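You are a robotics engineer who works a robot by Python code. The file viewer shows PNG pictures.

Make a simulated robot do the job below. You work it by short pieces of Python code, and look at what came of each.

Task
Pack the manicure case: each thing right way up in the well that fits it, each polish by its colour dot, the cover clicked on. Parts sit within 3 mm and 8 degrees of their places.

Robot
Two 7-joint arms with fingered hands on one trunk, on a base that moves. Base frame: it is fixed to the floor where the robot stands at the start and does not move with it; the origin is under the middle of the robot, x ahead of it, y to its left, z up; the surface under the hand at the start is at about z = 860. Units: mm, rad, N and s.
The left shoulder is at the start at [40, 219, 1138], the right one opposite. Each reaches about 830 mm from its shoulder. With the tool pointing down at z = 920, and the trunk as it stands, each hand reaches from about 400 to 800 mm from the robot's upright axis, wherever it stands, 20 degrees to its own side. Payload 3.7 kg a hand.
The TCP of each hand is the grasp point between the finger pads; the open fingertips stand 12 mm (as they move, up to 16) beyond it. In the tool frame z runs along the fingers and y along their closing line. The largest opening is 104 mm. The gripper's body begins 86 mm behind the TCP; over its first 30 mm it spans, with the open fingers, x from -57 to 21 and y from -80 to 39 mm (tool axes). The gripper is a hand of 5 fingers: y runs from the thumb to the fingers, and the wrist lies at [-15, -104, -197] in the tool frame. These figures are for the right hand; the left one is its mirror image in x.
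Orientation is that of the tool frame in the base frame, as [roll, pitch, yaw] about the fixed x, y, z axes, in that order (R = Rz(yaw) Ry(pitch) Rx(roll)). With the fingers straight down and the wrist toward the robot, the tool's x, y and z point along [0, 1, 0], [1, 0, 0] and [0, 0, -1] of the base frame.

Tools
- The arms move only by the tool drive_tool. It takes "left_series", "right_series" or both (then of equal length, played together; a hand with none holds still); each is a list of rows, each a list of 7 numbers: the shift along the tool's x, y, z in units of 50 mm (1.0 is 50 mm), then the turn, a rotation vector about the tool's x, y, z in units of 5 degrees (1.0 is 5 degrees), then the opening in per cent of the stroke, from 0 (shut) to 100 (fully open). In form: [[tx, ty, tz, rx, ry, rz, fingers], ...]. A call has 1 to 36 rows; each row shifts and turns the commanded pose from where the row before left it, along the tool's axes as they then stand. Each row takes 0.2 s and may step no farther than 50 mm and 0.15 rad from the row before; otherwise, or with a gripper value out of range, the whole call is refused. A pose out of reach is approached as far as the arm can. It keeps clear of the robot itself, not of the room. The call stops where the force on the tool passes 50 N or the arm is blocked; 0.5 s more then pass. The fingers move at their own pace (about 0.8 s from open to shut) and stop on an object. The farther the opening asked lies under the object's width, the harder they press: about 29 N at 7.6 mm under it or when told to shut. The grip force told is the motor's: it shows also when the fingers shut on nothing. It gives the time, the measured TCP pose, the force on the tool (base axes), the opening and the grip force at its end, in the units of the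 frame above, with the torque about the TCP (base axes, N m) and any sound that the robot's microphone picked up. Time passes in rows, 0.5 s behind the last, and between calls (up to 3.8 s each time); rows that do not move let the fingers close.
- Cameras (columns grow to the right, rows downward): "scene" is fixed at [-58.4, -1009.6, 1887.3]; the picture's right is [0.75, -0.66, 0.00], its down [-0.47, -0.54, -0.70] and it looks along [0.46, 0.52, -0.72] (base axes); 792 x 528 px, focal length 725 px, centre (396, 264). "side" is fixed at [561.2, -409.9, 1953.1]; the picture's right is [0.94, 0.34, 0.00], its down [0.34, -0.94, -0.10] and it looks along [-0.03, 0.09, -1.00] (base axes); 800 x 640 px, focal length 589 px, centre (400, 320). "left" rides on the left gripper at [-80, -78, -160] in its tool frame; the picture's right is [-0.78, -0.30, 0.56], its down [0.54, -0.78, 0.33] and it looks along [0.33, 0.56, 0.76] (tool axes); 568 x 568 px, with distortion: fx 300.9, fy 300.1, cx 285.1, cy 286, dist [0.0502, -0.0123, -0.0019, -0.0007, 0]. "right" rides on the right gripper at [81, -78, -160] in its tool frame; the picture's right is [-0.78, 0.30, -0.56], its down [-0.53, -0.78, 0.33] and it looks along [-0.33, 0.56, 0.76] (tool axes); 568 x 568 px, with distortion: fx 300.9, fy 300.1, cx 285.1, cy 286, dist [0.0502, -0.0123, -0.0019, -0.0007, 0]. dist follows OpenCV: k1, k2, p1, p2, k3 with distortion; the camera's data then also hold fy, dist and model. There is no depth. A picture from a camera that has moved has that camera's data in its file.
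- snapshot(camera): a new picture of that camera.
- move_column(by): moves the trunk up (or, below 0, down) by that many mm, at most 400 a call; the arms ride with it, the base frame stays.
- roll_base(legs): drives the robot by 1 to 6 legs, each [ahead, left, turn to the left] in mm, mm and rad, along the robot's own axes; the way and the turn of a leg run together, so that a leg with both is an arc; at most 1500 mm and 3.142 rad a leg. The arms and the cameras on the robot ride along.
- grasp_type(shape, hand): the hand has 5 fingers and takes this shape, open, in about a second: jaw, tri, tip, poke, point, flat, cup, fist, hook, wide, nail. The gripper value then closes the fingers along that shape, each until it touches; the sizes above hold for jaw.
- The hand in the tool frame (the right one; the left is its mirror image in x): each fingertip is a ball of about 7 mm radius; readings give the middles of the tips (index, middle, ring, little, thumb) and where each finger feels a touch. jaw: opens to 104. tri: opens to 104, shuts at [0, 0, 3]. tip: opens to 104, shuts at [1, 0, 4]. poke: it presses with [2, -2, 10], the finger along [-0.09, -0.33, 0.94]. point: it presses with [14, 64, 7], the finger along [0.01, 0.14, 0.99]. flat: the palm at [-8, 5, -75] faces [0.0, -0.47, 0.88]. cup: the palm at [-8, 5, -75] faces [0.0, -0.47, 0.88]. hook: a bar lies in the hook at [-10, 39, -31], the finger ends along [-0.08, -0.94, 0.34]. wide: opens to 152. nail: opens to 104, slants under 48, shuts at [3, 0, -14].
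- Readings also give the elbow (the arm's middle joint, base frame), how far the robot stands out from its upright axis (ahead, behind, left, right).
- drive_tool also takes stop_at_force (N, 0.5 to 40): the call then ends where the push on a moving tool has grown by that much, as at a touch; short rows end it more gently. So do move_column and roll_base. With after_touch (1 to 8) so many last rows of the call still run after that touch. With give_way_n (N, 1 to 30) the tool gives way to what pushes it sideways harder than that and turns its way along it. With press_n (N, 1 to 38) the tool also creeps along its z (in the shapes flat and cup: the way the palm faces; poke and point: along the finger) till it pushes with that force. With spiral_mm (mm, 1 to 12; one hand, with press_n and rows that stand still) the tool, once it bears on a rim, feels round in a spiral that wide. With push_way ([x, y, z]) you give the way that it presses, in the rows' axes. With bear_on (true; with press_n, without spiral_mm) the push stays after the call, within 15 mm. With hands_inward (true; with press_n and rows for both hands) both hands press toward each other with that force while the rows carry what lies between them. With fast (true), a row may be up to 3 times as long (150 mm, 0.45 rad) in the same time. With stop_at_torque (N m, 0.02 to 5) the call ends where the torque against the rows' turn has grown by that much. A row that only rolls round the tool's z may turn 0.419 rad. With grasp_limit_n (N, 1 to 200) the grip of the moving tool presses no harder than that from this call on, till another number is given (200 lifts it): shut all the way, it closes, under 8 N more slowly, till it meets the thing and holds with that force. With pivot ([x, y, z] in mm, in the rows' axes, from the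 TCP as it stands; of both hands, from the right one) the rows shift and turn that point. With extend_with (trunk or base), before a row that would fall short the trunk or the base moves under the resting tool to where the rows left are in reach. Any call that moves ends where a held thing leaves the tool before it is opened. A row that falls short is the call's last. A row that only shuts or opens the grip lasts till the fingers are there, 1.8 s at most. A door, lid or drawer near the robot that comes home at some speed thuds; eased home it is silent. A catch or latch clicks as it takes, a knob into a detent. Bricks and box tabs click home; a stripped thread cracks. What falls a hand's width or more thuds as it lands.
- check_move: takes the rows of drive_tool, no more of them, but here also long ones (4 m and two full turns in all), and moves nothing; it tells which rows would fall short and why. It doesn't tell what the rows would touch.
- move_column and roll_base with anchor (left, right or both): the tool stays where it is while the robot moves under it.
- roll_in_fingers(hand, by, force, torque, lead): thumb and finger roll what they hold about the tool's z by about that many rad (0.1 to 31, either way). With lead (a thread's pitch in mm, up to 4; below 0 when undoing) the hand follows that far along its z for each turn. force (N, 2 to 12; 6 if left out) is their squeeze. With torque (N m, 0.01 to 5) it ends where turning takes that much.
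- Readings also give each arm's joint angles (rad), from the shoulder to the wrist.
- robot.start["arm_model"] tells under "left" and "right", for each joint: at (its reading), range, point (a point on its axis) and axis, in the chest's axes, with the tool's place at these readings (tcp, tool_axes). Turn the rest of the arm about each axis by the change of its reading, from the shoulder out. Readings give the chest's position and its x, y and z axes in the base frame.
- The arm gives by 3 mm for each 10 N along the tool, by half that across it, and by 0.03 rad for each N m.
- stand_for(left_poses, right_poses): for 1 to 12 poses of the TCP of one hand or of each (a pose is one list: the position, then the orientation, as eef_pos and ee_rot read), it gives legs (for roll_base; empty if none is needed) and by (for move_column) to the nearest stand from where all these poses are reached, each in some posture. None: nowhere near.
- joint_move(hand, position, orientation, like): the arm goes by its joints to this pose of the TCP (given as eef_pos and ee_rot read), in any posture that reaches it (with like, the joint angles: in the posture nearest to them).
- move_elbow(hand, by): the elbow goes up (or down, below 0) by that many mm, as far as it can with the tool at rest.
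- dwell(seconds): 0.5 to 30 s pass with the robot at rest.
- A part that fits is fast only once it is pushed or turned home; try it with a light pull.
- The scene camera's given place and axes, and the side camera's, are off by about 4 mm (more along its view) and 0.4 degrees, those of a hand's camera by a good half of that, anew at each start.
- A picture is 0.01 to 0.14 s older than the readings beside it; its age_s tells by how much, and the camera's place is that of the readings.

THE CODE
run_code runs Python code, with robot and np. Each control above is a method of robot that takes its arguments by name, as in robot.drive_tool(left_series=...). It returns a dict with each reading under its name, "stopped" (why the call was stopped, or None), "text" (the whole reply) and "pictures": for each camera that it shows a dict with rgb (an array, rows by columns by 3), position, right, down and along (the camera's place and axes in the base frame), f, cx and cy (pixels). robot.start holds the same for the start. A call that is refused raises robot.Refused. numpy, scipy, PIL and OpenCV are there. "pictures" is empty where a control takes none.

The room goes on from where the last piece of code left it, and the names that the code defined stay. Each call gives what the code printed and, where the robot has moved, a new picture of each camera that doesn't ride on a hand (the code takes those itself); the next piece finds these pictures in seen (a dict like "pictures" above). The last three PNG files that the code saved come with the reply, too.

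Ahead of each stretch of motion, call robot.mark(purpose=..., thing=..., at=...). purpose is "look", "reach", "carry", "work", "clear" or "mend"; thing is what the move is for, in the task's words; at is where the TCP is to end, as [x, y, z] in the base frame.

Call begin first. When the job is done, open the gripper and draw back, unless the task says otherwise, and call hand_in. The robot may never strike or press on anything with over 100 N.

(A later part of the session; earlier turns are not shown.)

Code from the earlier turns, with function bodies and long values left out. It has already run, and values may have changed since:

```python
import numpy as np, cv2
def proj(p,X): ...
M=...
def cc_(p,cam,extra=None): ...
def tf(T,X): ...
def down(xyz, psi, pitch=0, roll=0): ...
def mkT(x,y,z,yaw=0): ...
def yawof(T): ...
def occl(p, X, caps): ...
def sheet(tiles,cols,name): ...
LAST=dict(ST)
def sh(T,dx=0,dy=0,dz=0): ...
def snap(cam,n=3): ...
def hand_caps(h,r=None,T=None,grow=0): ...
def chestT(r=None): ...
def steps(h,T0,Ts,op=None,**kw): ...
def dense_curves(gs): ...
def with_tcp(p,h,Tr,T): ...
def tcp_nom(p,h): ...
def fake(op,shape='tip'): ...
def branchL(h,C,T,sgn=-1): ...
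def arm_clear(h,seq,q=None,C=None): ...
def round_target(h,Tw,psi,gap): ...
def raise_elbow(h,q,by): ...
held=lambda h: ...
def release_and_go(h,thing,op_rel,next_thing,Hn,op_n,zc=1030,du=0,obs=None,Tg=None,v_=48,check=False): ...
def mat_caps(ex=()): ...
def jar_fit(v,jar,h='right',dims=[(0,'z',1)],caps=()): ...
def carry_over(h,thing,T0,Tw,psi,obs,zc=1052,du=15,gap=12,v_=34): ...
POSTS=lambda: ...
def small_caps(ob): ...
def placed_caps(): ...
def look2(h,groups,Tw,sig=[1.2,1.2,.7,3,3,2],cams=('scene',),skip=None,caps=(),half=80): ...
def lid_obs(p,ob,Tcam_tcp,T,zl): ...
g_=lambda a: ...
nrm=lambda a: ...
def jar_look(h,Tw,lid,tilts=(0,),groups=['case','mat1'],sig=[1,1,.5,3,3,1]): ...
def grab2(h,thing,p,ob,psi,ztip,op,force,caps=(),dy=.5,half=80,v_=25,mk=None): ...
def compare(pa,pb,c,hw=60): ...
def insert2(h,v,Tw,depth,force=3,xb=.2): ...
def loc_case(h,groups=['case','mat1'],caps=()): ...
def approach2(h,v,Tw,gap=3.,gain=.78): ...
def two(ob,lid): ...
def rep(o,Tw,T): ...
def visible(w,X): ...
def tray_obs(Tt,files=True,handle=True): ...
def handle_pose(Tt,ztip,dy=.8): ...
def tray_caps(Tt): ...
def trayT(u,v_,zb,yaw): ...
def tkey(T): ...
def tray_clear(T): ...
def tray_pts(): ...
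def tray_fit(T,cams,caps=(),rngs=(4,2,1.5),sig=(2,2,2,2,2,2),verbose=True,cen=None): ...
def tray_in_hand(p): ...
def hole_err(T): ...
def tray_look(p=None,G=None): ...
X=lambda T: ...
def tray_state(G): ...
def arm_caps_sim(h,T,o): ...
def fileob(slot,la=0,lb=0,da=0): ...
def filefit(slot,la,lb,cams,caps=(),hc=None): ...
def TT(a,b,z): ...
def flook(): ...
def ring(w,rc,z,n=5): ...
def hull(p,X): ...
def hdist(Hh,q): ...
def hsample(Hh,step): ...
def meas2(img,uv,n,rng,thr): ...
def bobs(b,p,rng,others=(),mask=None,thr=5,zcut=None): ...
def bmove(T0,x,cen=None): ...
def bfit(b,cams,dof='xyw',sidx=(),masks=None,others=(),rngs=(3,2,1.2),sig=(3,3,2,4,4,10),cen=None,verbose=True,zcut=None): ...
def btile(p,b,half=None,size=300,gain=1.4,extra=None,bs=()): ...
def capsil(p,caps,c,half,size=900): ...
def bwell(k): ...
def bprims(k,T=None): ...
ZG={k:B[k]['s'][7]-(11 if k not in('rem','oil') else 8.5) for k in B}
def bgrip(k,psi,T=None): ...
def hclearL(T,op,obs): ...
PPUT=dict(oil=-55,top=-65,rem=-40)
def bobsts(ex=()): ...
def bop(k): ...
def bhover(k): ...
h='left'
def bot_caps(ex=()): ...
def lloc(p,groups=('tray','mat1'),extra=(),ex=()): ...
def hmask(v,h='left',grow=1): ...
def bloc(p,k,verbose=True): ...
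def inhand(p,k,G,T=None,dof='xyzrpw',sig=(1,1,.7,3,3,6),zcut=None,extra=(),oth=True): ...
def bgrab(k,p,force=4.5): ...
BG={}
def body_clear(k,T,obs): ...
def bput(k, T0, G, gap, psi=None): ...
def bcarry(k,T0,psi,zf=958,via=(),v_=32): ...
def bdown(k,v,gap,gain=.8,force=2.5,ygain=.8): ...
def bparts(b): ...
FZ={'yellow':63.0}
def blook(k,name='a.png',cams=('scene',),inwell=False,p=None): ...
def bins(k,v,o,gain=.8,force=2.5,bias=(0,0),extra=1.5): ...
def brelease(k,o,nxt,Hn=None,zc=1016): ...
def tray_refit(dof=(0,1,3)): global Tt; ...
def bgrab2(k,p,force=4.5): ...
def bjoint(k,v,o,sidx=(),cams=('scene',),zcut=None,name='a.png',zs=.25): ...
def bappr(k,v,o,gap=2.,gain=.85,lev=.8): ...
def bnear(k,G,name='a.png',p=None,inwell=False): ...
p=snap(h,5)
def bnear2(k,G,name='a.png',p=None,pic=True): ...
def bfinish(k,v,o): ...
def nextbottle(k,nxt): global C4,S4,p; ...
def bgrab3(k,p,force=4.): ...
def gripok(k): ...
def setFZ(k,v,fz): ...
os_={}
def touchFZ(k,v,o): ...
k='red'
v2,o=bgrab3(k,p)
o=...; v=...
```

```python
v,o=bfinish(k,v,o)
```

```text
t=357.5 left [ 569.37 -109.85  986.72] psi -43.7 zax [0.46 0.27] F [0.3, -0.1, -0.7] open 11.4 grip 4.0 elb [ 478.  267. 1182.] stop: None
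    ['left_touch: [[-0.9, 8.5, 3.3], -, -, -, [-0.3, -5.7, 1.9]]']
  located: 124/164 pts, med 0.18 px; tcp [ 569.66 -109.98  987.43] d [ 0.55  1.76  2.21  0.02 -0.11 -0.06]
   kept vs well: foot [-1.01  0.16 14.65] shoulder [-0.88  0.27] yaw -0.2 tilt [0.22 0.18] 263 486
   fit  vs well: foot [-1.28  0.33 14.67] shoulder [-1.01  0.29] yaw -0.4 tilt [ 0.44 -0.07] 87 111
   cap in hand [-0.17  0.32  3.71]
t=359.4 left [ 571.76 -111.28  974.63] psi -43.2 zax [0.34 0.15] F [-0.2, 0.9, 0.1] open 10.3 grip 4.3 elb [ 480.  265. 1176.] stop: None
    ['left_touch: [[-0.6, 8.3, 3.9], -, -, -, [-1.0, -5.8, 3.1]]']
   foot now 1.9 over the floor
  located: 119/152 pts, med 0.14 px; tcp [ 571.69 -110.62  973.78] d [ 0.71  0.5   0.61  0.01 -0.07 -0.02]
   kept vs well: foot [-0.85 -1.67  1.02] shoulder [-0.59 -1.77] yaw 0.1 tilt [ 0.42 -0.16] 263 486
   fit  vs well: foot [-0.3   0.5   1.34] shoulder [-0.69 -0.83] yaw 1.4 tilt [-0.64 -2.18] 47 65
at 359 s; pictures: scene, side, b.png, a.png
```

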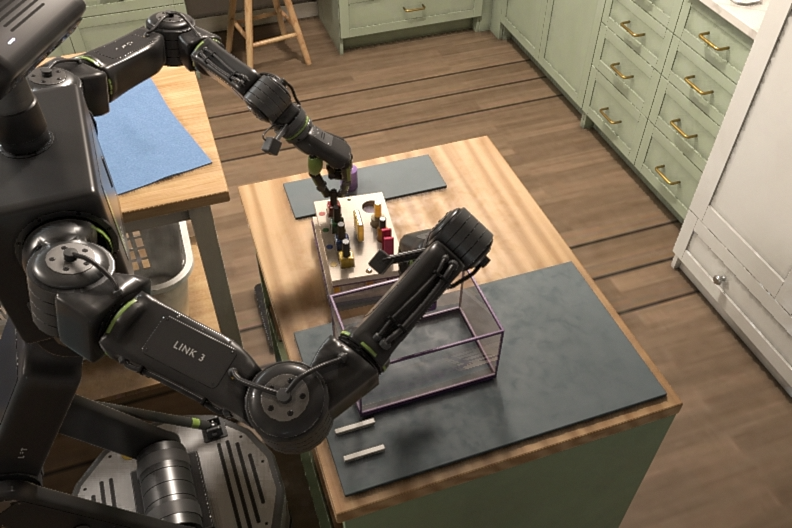

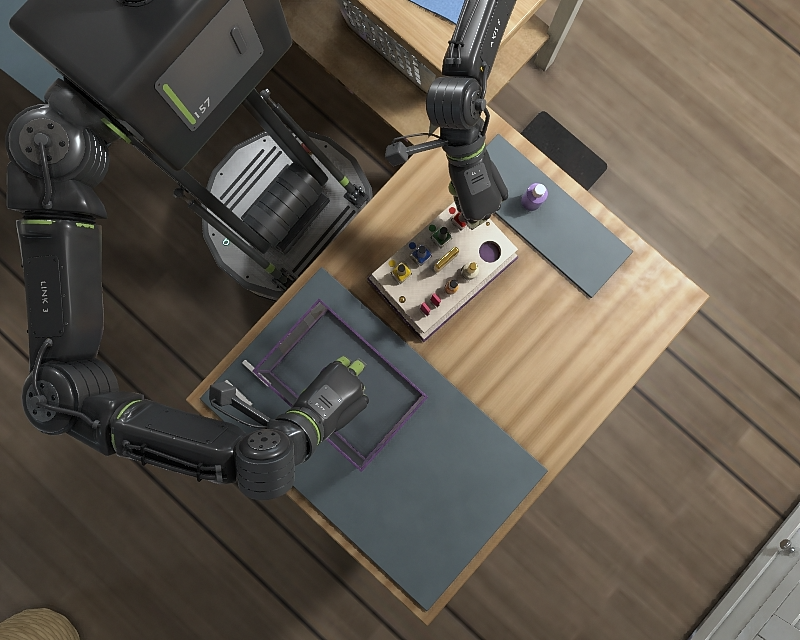

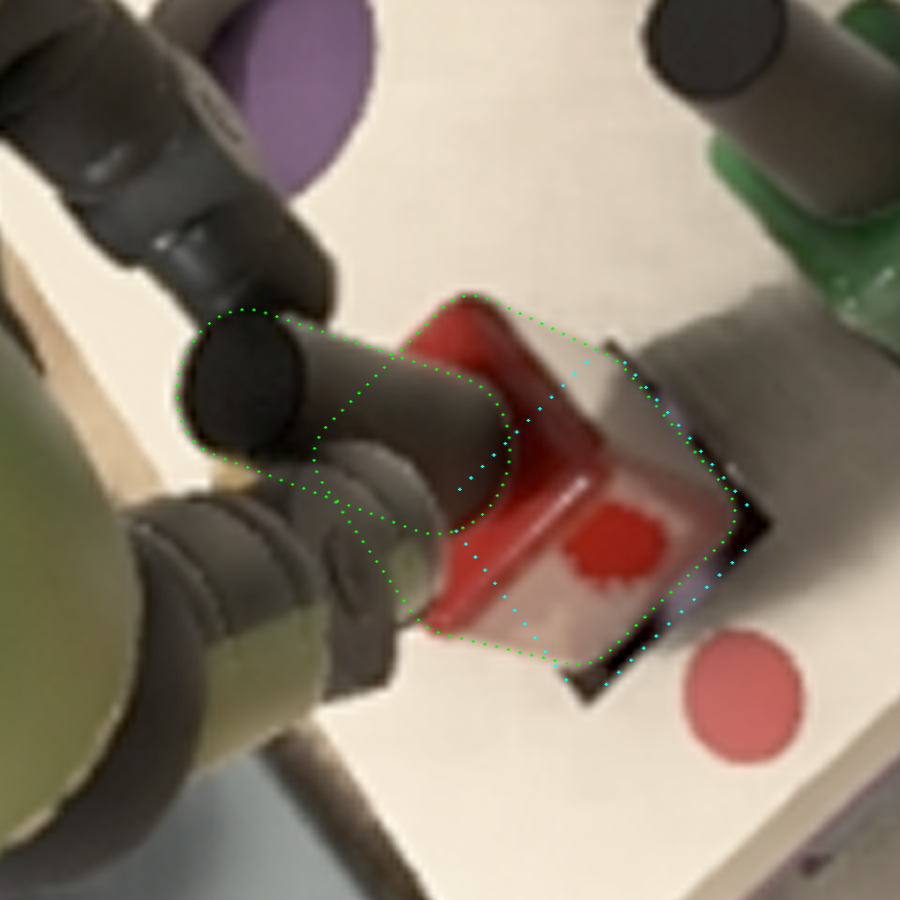

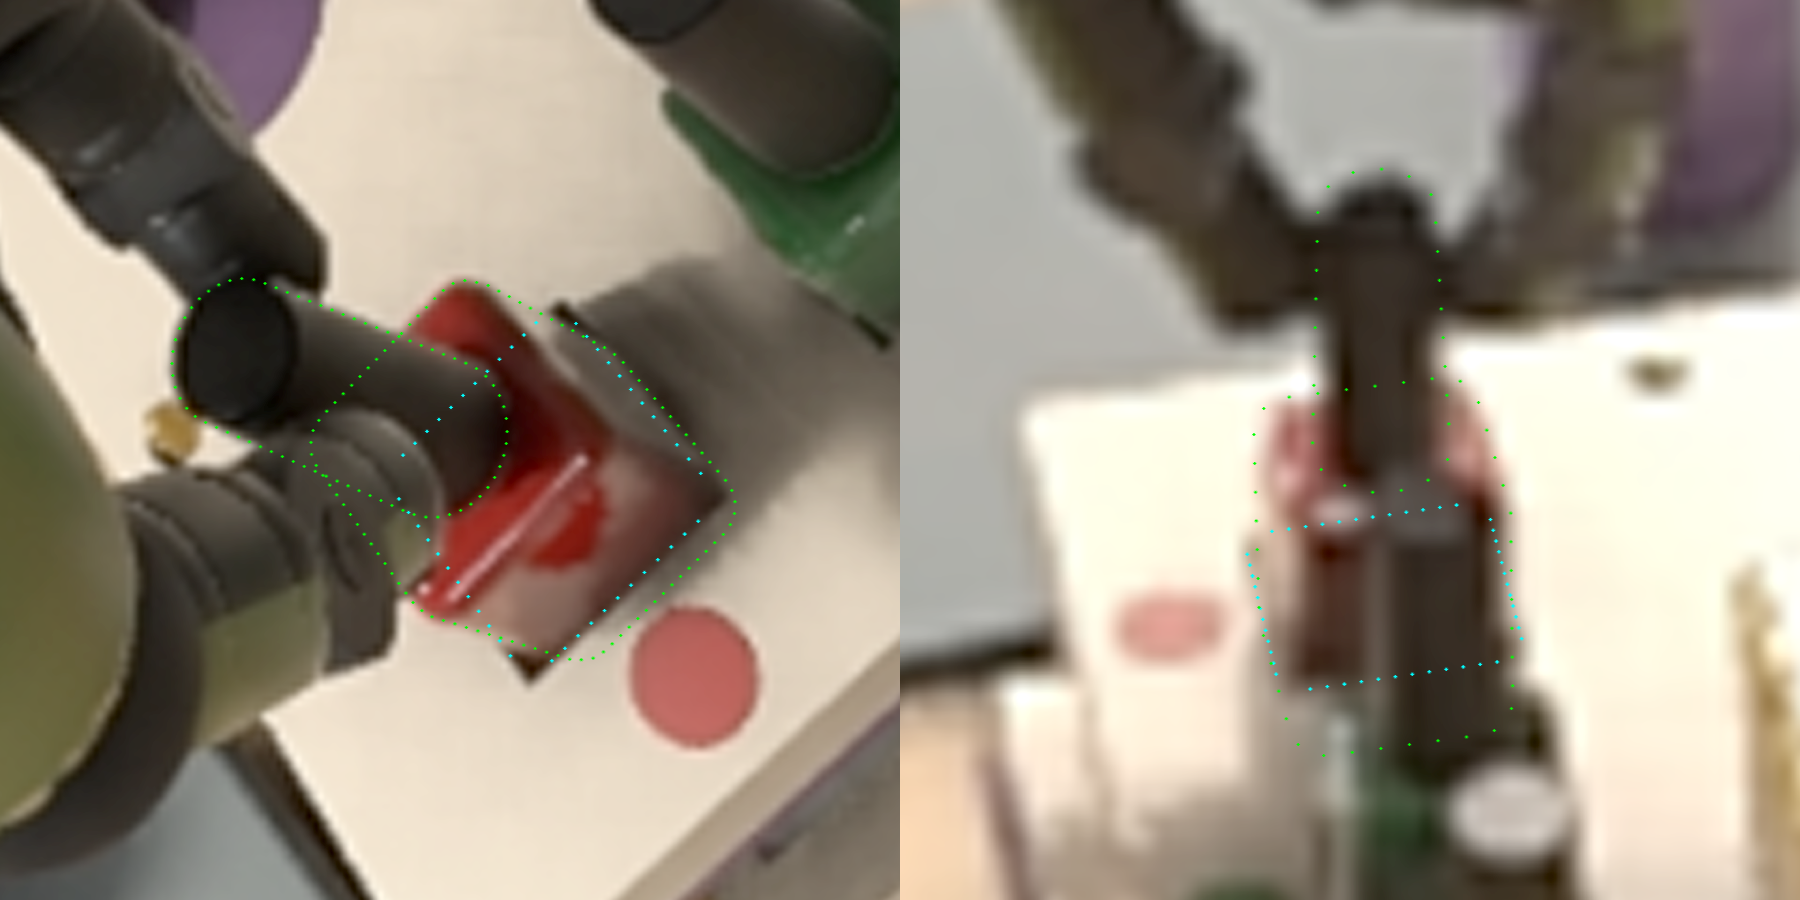

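```python
T0=v['tcp']; W=bwell(k); d=W[:3,1]*.7+W[:3,0]*.3; T1=sh(T0,*d[:2],0)
r=steps(h,T0,[sh(T1,dz=-1.2),sh(T1,dz=-2.6)],stop_at_force=2.5)
v,o=bnear(k,BG[k],inwell=True)
if abs((np.linalg.inv(bwell(k))@o['T'])[2,3])<1.3: r=nextbottle('red','rem')
```

```text
t=360.1 left [ 571.99 -109.92  972.68] psi -43.2 zax [0.39 0.11] F [-1.0, 0.0, 1.7] open 9.8 grip 4.0 elb [ 474.  263. 1176.] stop: None
    ['left_touch: [[-1.4, 6.6, 4.0], -, -, -, [-0.7, -5.8, 2.9]]']
  located: 113/148 pts, med 0.15 px; tcp [ 571.   -109.69  972.09] d [ 0.72 -0.1   0.89  0.   -0.06 -0.05]
   kept vs well: foot [-0.36 -0.7  -0.67] shoulder [-0.1  -0.75] yaw 0.1 tilt [ 0.43 -0.09] 263 486
   fit  vs well: foot [-0.67  0.48 -0.41] shoulder [-0.3   0.08] yaw 1.6 tilt [ 0.6  -0.66] 44 65
8 rows; clear [5.1, 5.1, 15.5, 37.2, 64.1, 65.7, 42.6, 23.0, 16.9]
  arm: forearm 321 upper 489 end 432 489 elbow z [1177, 1188, 1196, 1197, 1195, 1189, 1182, 1180] err 0.0 margin 0.44
t=361.6 left [ 570.6  -107.79  971.19] psi -43.2 zax [0.34 0.15] F [-0.2, -0.2, 0.1] open 25.1 grip 0.2 elb [ 474.  263. 1176.] stop: None
t=364.1 left [683.4  -12.59 960.29] psi -42.3 zax [-0.1  -0.06] F [-0.7, 0.6, -0.8] open 31.9 grip 0.2 elb [ 452.  310. 1183.] stop: None
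   err [ 0.33  1.04 -3.21]
tray [ 567.67 -190.5   924.05   61.53] 486 med 0.18
at 364 s; pictures: scene, side, a.png, c.png
```

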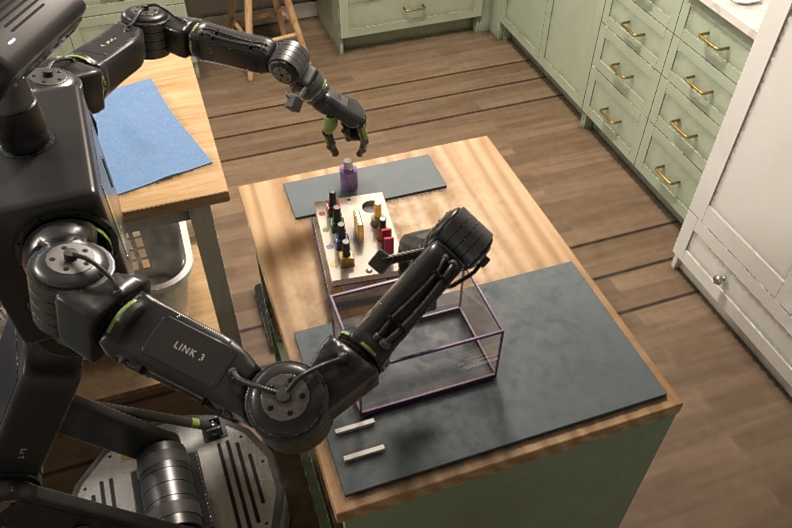

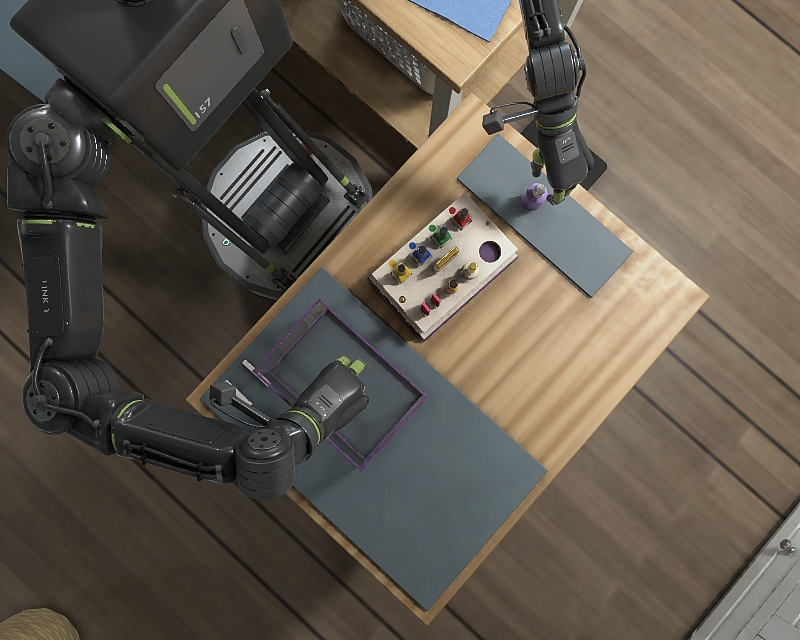

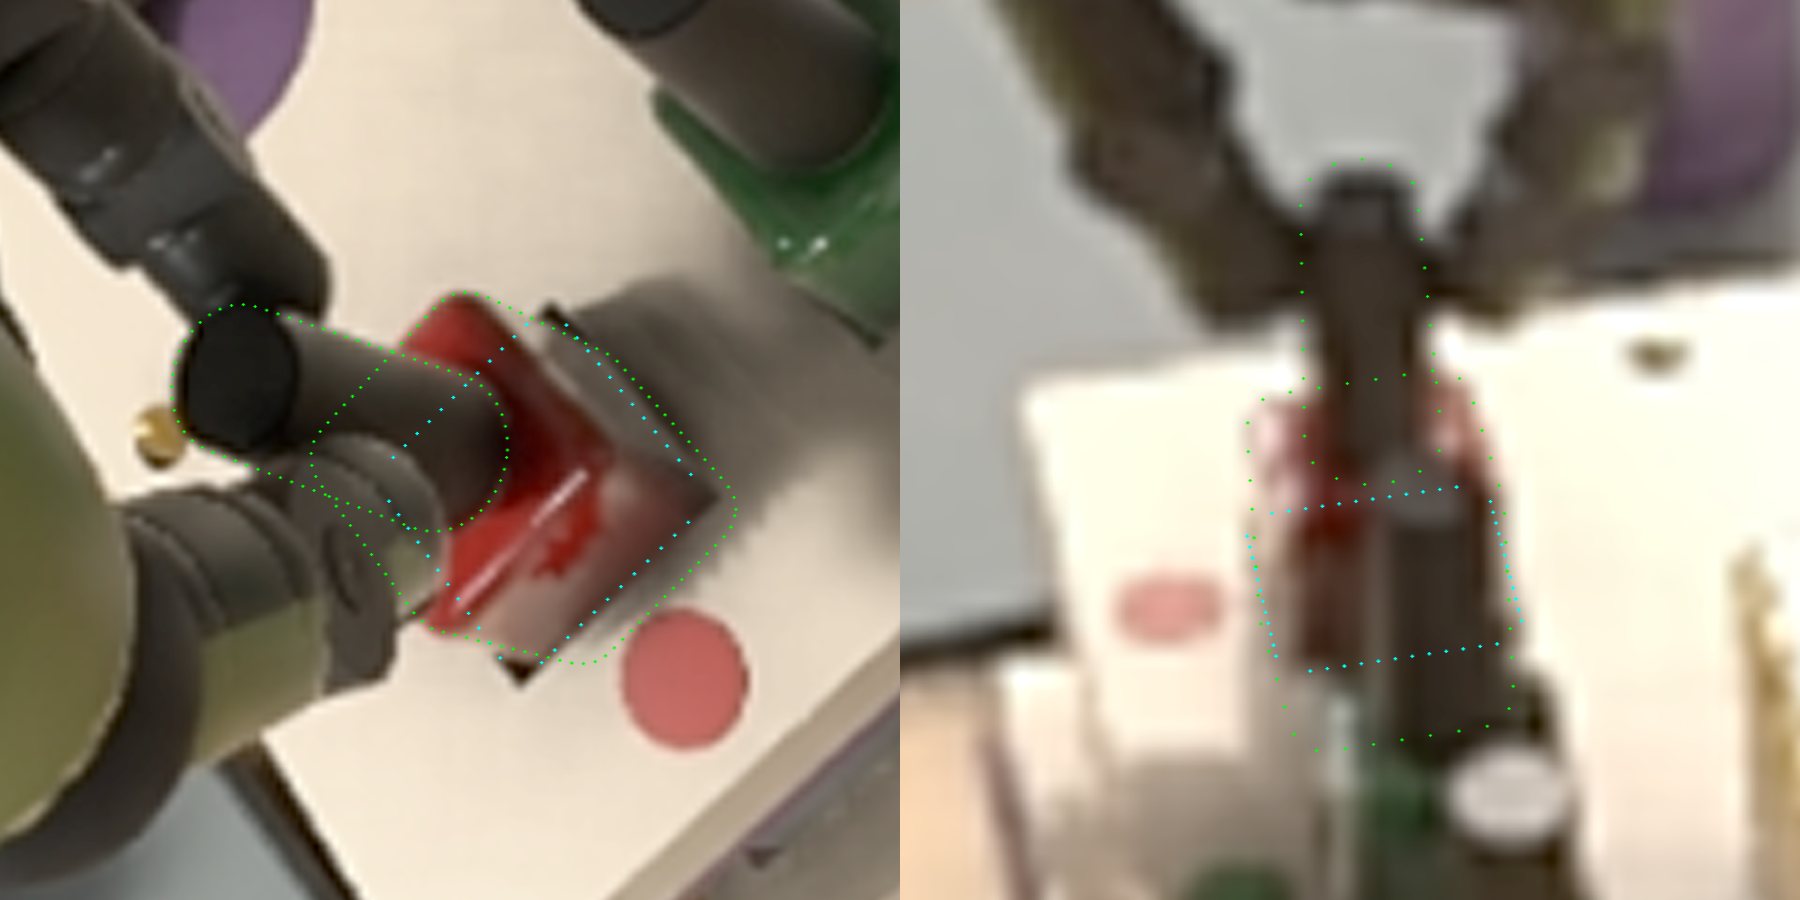

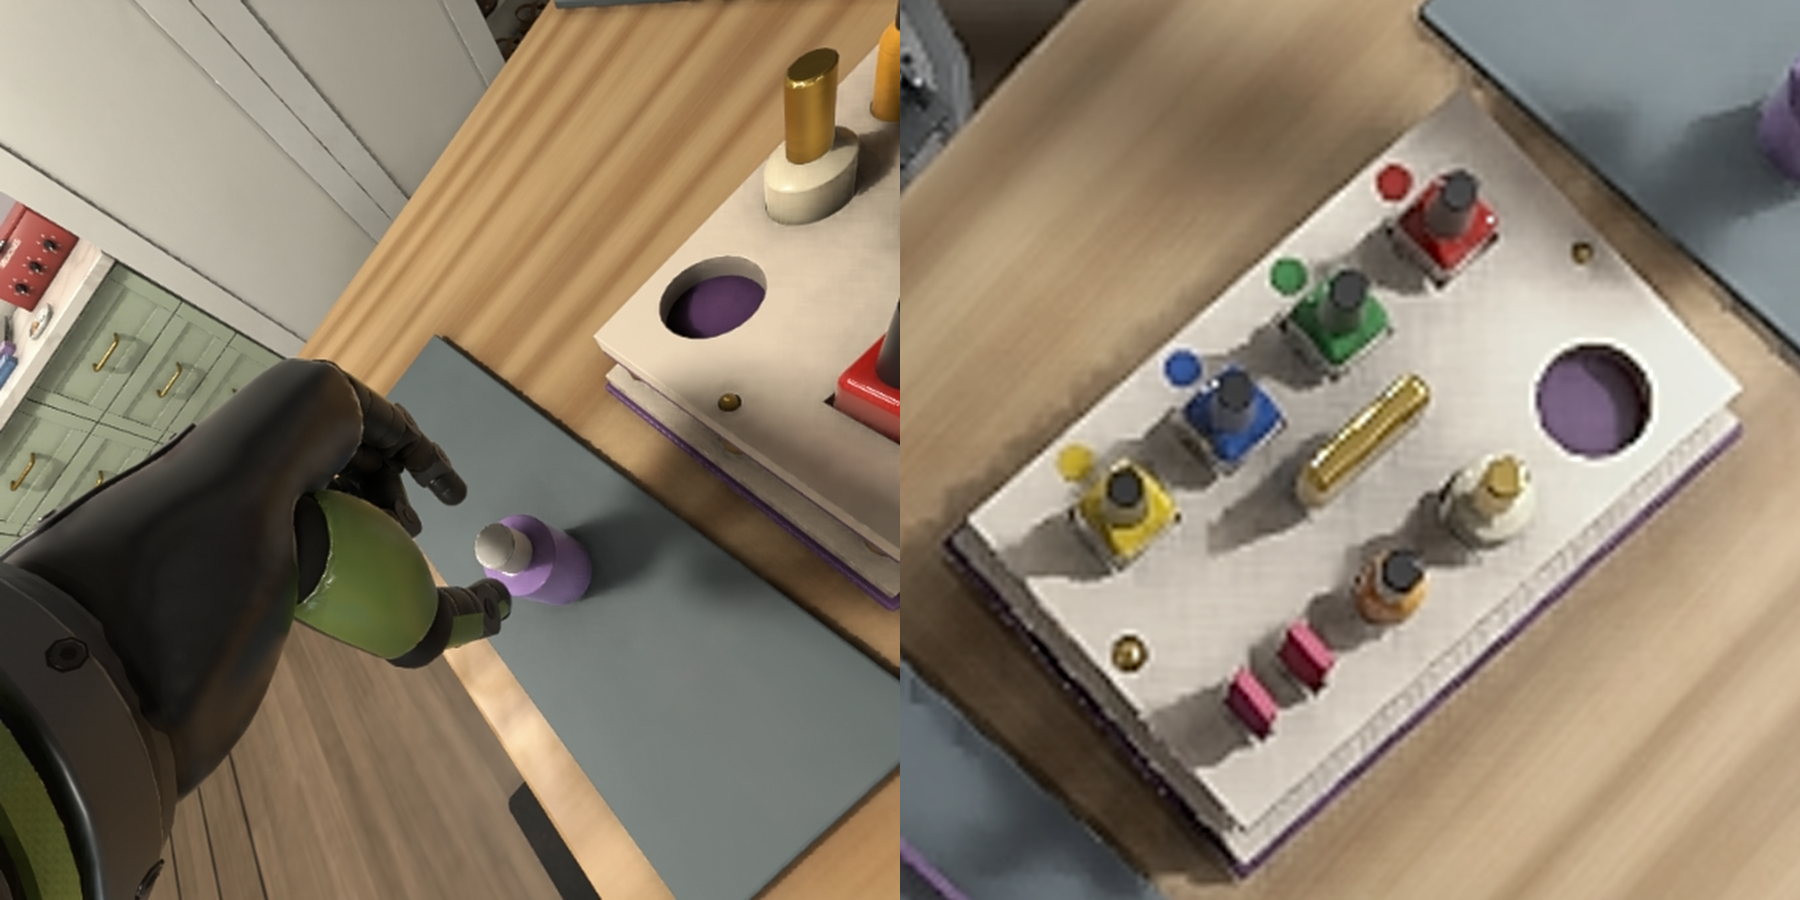

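```python
M['tray']=np.array([567.78,-190.5,924.05,61.57]); Tt=mkT(*M['tray'])
k='rem'; ZG[k]=65.8; v2,o=bgrab3(k,p,5)
if gripok(k):
    r=bcarry(k,v2['tcp'],PPUT[k],zf=950)
    if r and not r['stopped']: v,o=blook(k); o=touchFZ(k,v,o)
```

```text
tcp by rem [685.52 -12.91 959.34] off [ 0.92  0.89 -0.66] 94 153
  tcp by rem [683.81 -14.64 939.53] off [-0.19  1.16 -0.07] 99 153
  to go in tool [ 0.27 -0.92  3.23]
t=366.6 left [682.61 -14.54 936.53] psi -41.8 zax [-0.15  0.06] F [-0.5, 0.0, 0.0] open 10.8 grip 5.3 elb [ 449.  307. 1174.] stop: None
    ['left_touch: [[0.1, 10.6, 4.5], -, -, -, [0.5, -9.0, 3.6]]']
  in hand: foot [ 0.31 -0.79 69.32] cap [-0.28  0.16  3.53] tilt [-0.51  0.83] yaw 0.0 world tilt [ 0.49 -0.97] 74 119
  arm: forearm 321 upper 485 end 321 485 elbow z [1171, 1177, 1187, 1195, 1198, 1197, 1197, 1197, 1193, 1190] err 0.0 margin 0.74
10 rows (16.5, 'tray') (40.7, 'top.cap') psi -40.0
t=369.7 left [ 636.41 -143.34 1005.04] psi -40.2 zax [ 0.36 -0.16] F [-0.2, 0.1, -0.4] open 10.8 grip 5.3 elb [ 496.  223. 1197.] stop: None
    ['left_touch: [[0.9, 10.9, 5.1], -, -, -, [0.1, -8.4, 4.0]]']
   err [-1.36  3.83  0.67]
  located: 90/109 pts, med 0.09 px; tcp [ 636.09 -144.67 1005.91] d [0.17 0.83 0.5  0.07 0.04 0.04]
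  in hand: foot [-1.24 -0.08 69.36] cap [-0.56  0.25  3.56] tilt [0.59 0.29] yaw 1.6 world tilt [0.2  0.48] 82 117
  vs well: foot [-0.25  1.72 26.7 ] shoulder [0.24 1.78] yaw 30.0 tilt [0.51 0.06]
   touch says dz 1.0
  in hand: foot [-1.02  0.04 70.11] cap [-0.2   0.94  4.32] tilt [0.71 0.78] yaw 1.6 world tilt [0.65 0.26] 84 118
   vs well [-0.06  1.55 25.95] [ 0.54 -0.45] yaw 30.0
at 370 s; pictures: scene, side, b.png, a.png
```

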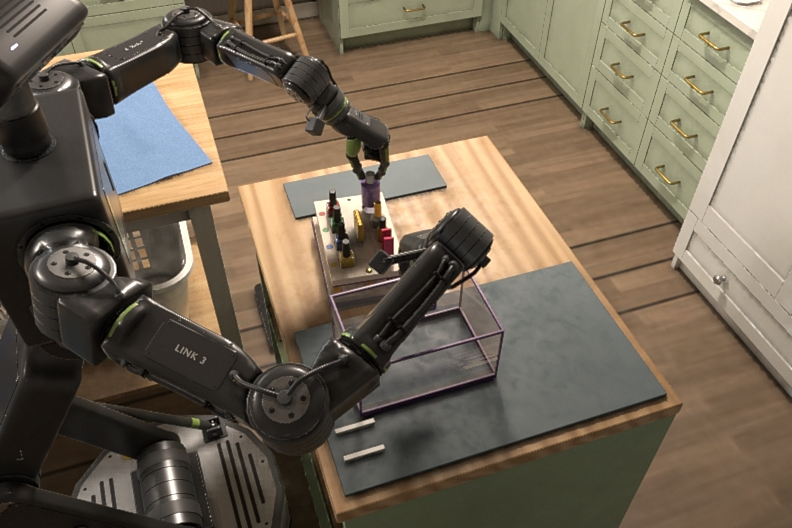

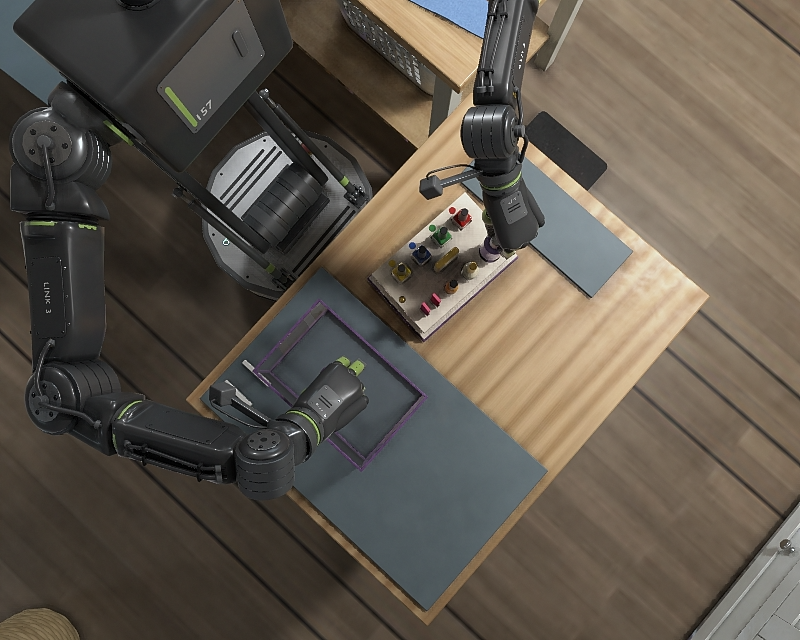

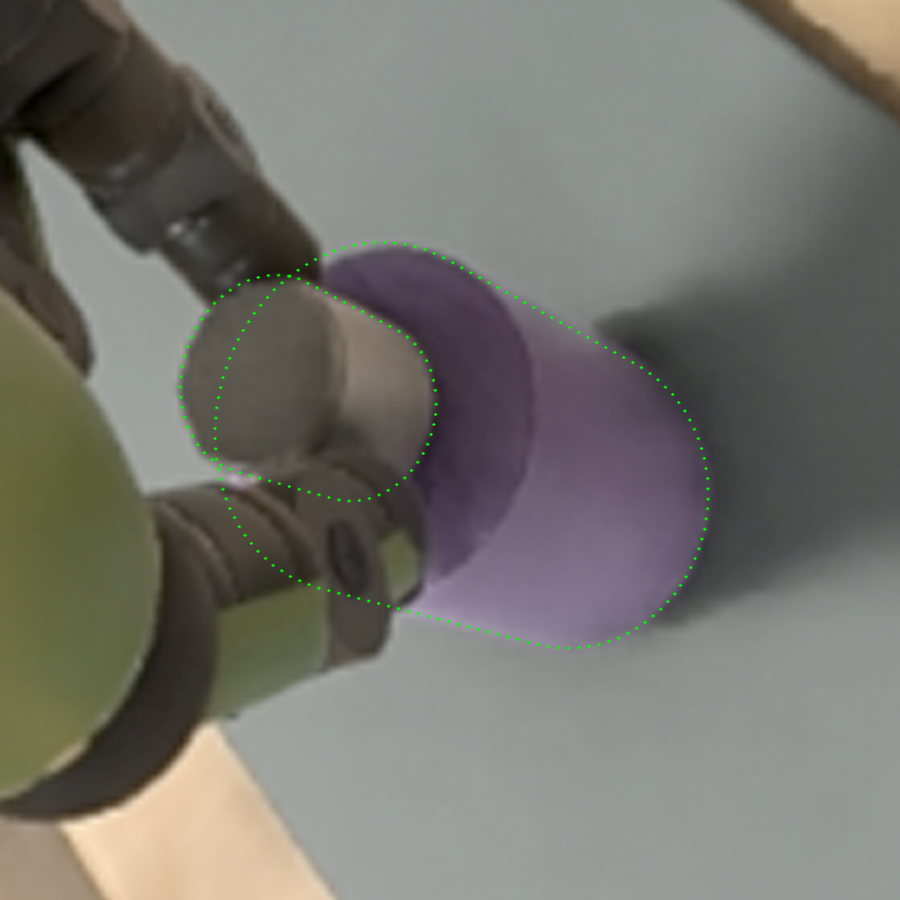

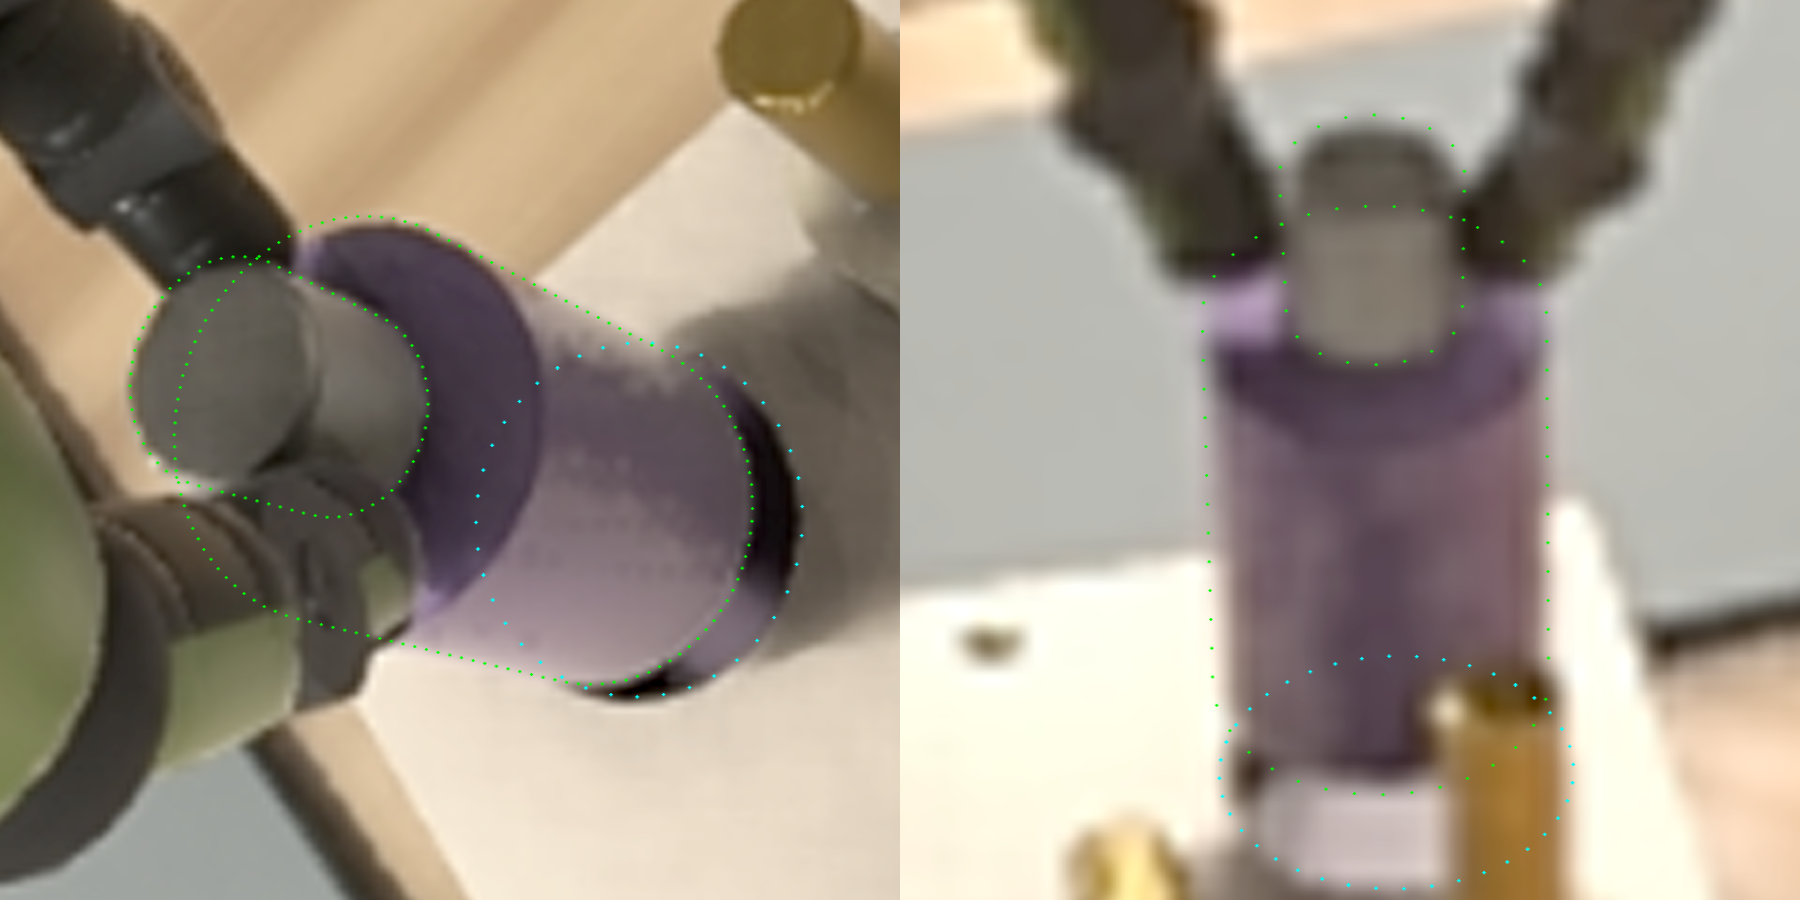

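```python
v,o=bfinish(k,v,o)
```

```text
t=370.7 left [ 636.89 -146.77  995.91] psi -40.2 zax [ 0.36 -0.16] F [0.5, -0.2, -0.9] open 11.1 grip 5.4 elb [ 495.  222. 1191.] stop: None
    ['left_touch: [[-0.4, 11.7, 5.2], -, -, -, [-0.5, -9.4, 4.4]]']
  located: 85/105 pts, med 0.08 px; tcp [ 637.72 -145.91  996.22] d [-0.65  0.21  1.43  0.01  0.06 -0.02]
   kept vs well: foot [-0.35 -0.4  16.26] shoulder [ 0.13 -0.87] yaw 30.0 tilt [ 0.51 -0.51] 318 578
   fit  vs well: foot [-0.1  -0.38 16.23] shoulder [ 0.14 -0.92] yaw 30.0 tilt [ 0.26 -0.58] 88 120
   cap in hand [-0.23  1.01  4.36]
t=372.4 left [ 639.12 -146.21  978.62] psi -40.2 zax [ 0.36 -0.16] F [-0.7, 0.6, -1.2] open 11.8 grip 5.1 elb [ 496.  219. 1181.] stop: None
    ['left_touch: [[-0.6, 11.2, 3.8], -, -, -, [-1.1, -8.4, 3.7]]']
   foot now -1.4 over the floor
  located: 82/103 pts, med 0.09 px; tcp [ 638.36 -145.54  979.31] d [ 0.32  0.94  0.88 -0.02  0.08 -0.03]
   kept vs well: foot [ 0.61 -0.78 -0.68] shoulder [ 0.79 -1.31] yaw 30.0 tilt [ 0.2  -0.56] 318 578
   fit  vs well: foot [-1.1   1.6  -1.08] shoulder [ 0.35 -0.98] yaw 30.0 tilt [ 1.54 -2.75] 52 76
at 372 s; pictures: scene, side, b.png, a.png
```

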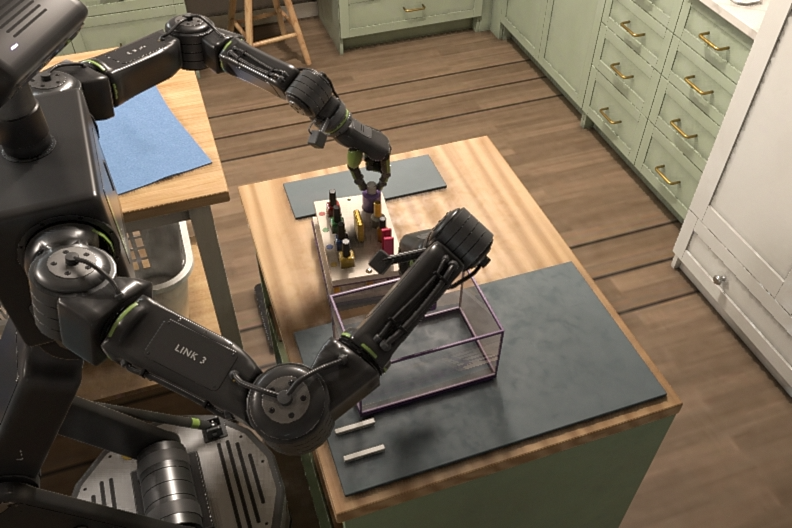

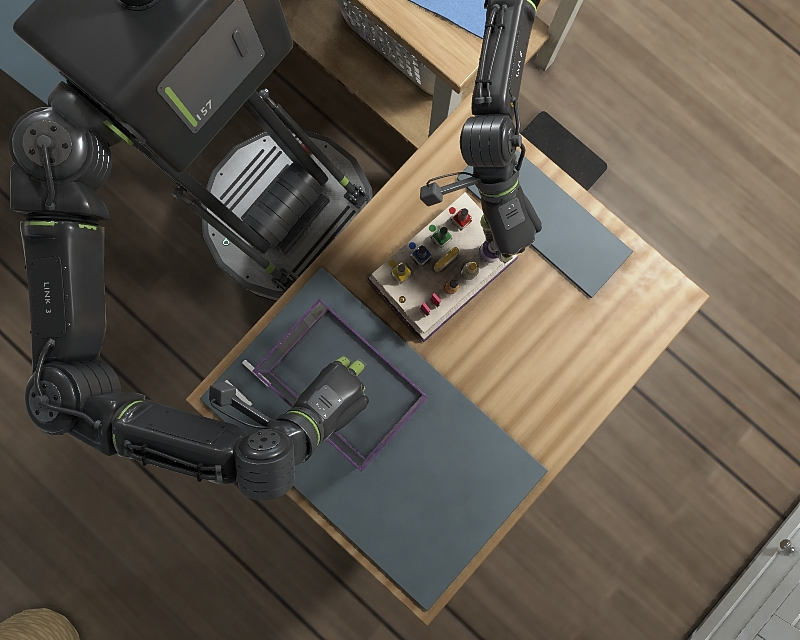

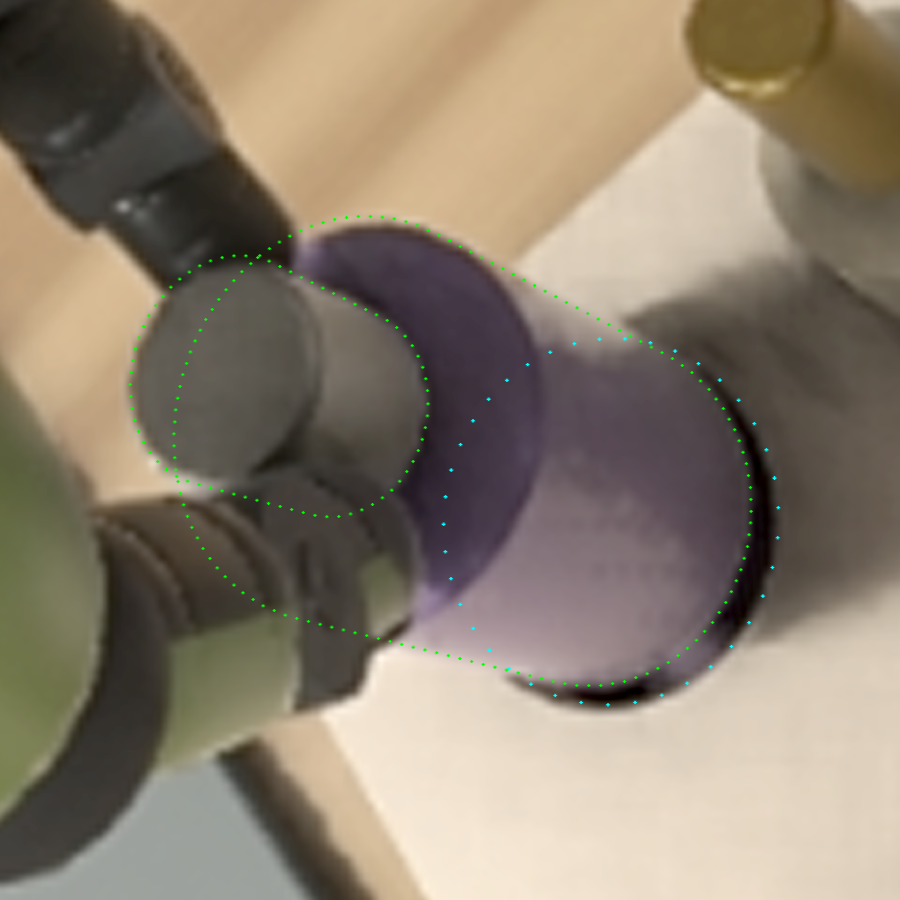

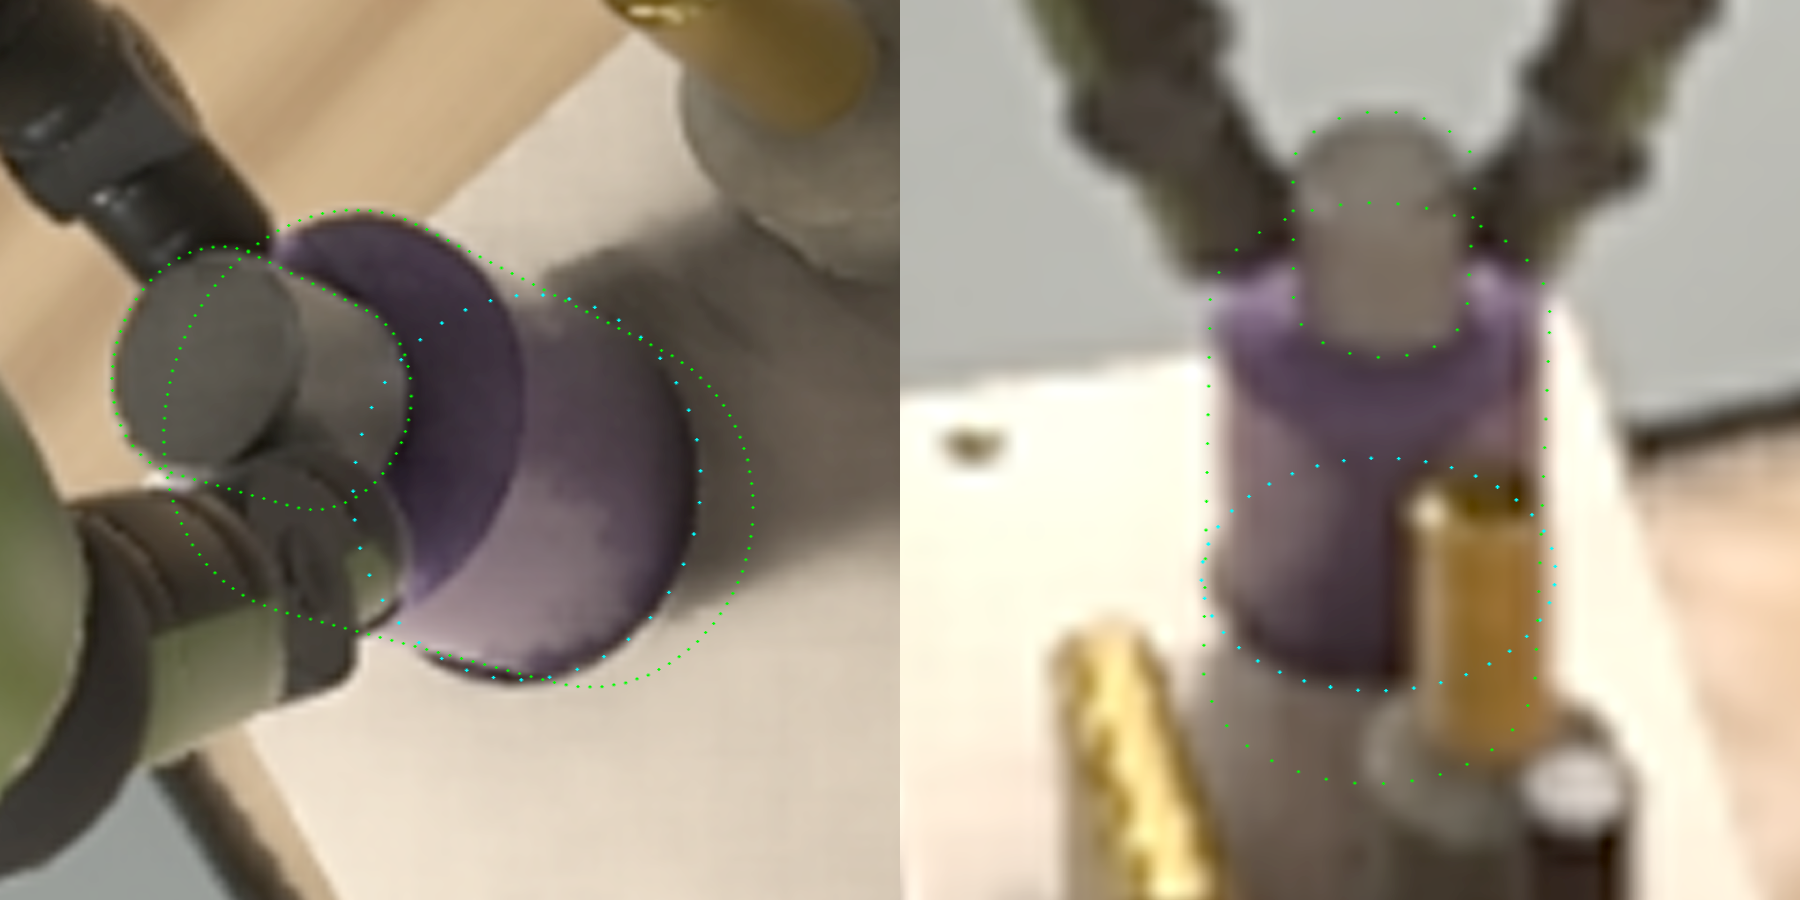

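```python
T0=v['tcp']; W=bwell(k); d=W[:3,1]*.5-W[:3,0]*.2; T1=sh(T0,*d[:2],0)
r=steps(h,T0,[sh(T1,dz=-1.2),sh(T1,dz=-2.4),sh(T1,dz=-3.2)],stop_at_force=2.5)
v,o=bnear(k,BG[k],inwell=True)
Tc_=mkT(*M['case']); cor=np.array([tf(Tc_,[sx*121,sy*81,z]) for sx,sy in ((1,1),(1,-1),(-1,1),(-1,-1)) for z in (-12,110)])
Tr=tcp_nom(v['p'],h)
for xyz,ps_ in (((680,10,1010),-80),((680,10,1010),-65),((650,30,990),-70),((640,40,1000),-60),((620,40,980),-60)):
    T=down(xyz,ps_); pc=with_tcp(v['p'],h,Tr,T); b_=branchL(h,chestT(),T)
    print(xyz,ps_,proj(pc,cor).round().astype(int).tolist(),occl(pc,cor,hand_caps(h,r=fake(40),T=T)).astype(int),b_ and round(b_[0],2),tf(np.linalg.inv(Tc_),T[:3,3]).round())
```

```text
t=373.5 left [ 638.06 -145.74  979.11] psi -40.2 zax [ 0.36 -0.16] F [-0.2, 0.0, 0.2] open 11.9 grip 4.5 elb [ 496.  219. 1181.] stop: stopped in row 3 (left hand): the force on the tool changed by as much as was asked; the c
    ['left_touch: [[0.2, 11.7, 3.6], -, -, -, [-0.2, -8.7, 4.0]]']
  located: 80/101 pts, med 0.08 px; tcp [ 637.94 -146.07  978.94] d [ 0.16  0.58  0.74 -0.01  0.07 -0.03]
   kept vs well: foot [-0.06 -0.65 -1.06] shoulder [ 0.12 -1.19] yaw 30.0 tilt [ 0.19 -0.57] 318 578
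   fit  vs well: foot [-0.97  1.3  -1.3 ] shoulder [-0.12 -0.95] yaw 30.0 tilt [ 0.91 -2.4 ] 52 77
(680, 10, 1010) -80 [[483, 267], [469, 190], [325, 264], [265, 214], [510, 53], [511, -96], [363, 103], [323, 12]] [0 0 0 0 0 0 0 0] 0.77 [230.  -3. 131.]
(680, 10, 1010) -65 [[517, 296], [520, 225], [351, 252], [296, 194], [637, 40], [687, -148], [439, 72], [416, -48]] [0 0 0 0 0 0 0 0] 0.88 [230.  -3. 131.]
(650, 30, 990) -70 [[457, 265], [429, 184], [311, 242], [246, 183], [543, 31], [556, -148], [381, 73], [342, -37]] [0 0 0 0 0 0 0 0] 0.81 [233.  33. 111.]
(640, 40, 1000) -60 [[464, 274], [441, 200], [328, 228], [269, 167], [611, 31], [651, -161], [429, 55], [403, -69]] [0 0 0 0 0 0 0 0] 0.69 [237.  47. 121.]
(620, 40, 980) -60 [[435, 268], [396, 190], [306, 224], [239, 159], [583, 22], [612, -181], [407, 49], [374, -80]] [0 0 0 0 0 0 0 0] 0.61 [228.  64. 101.]
at 373 s; pictures: scene, side, a.png
```

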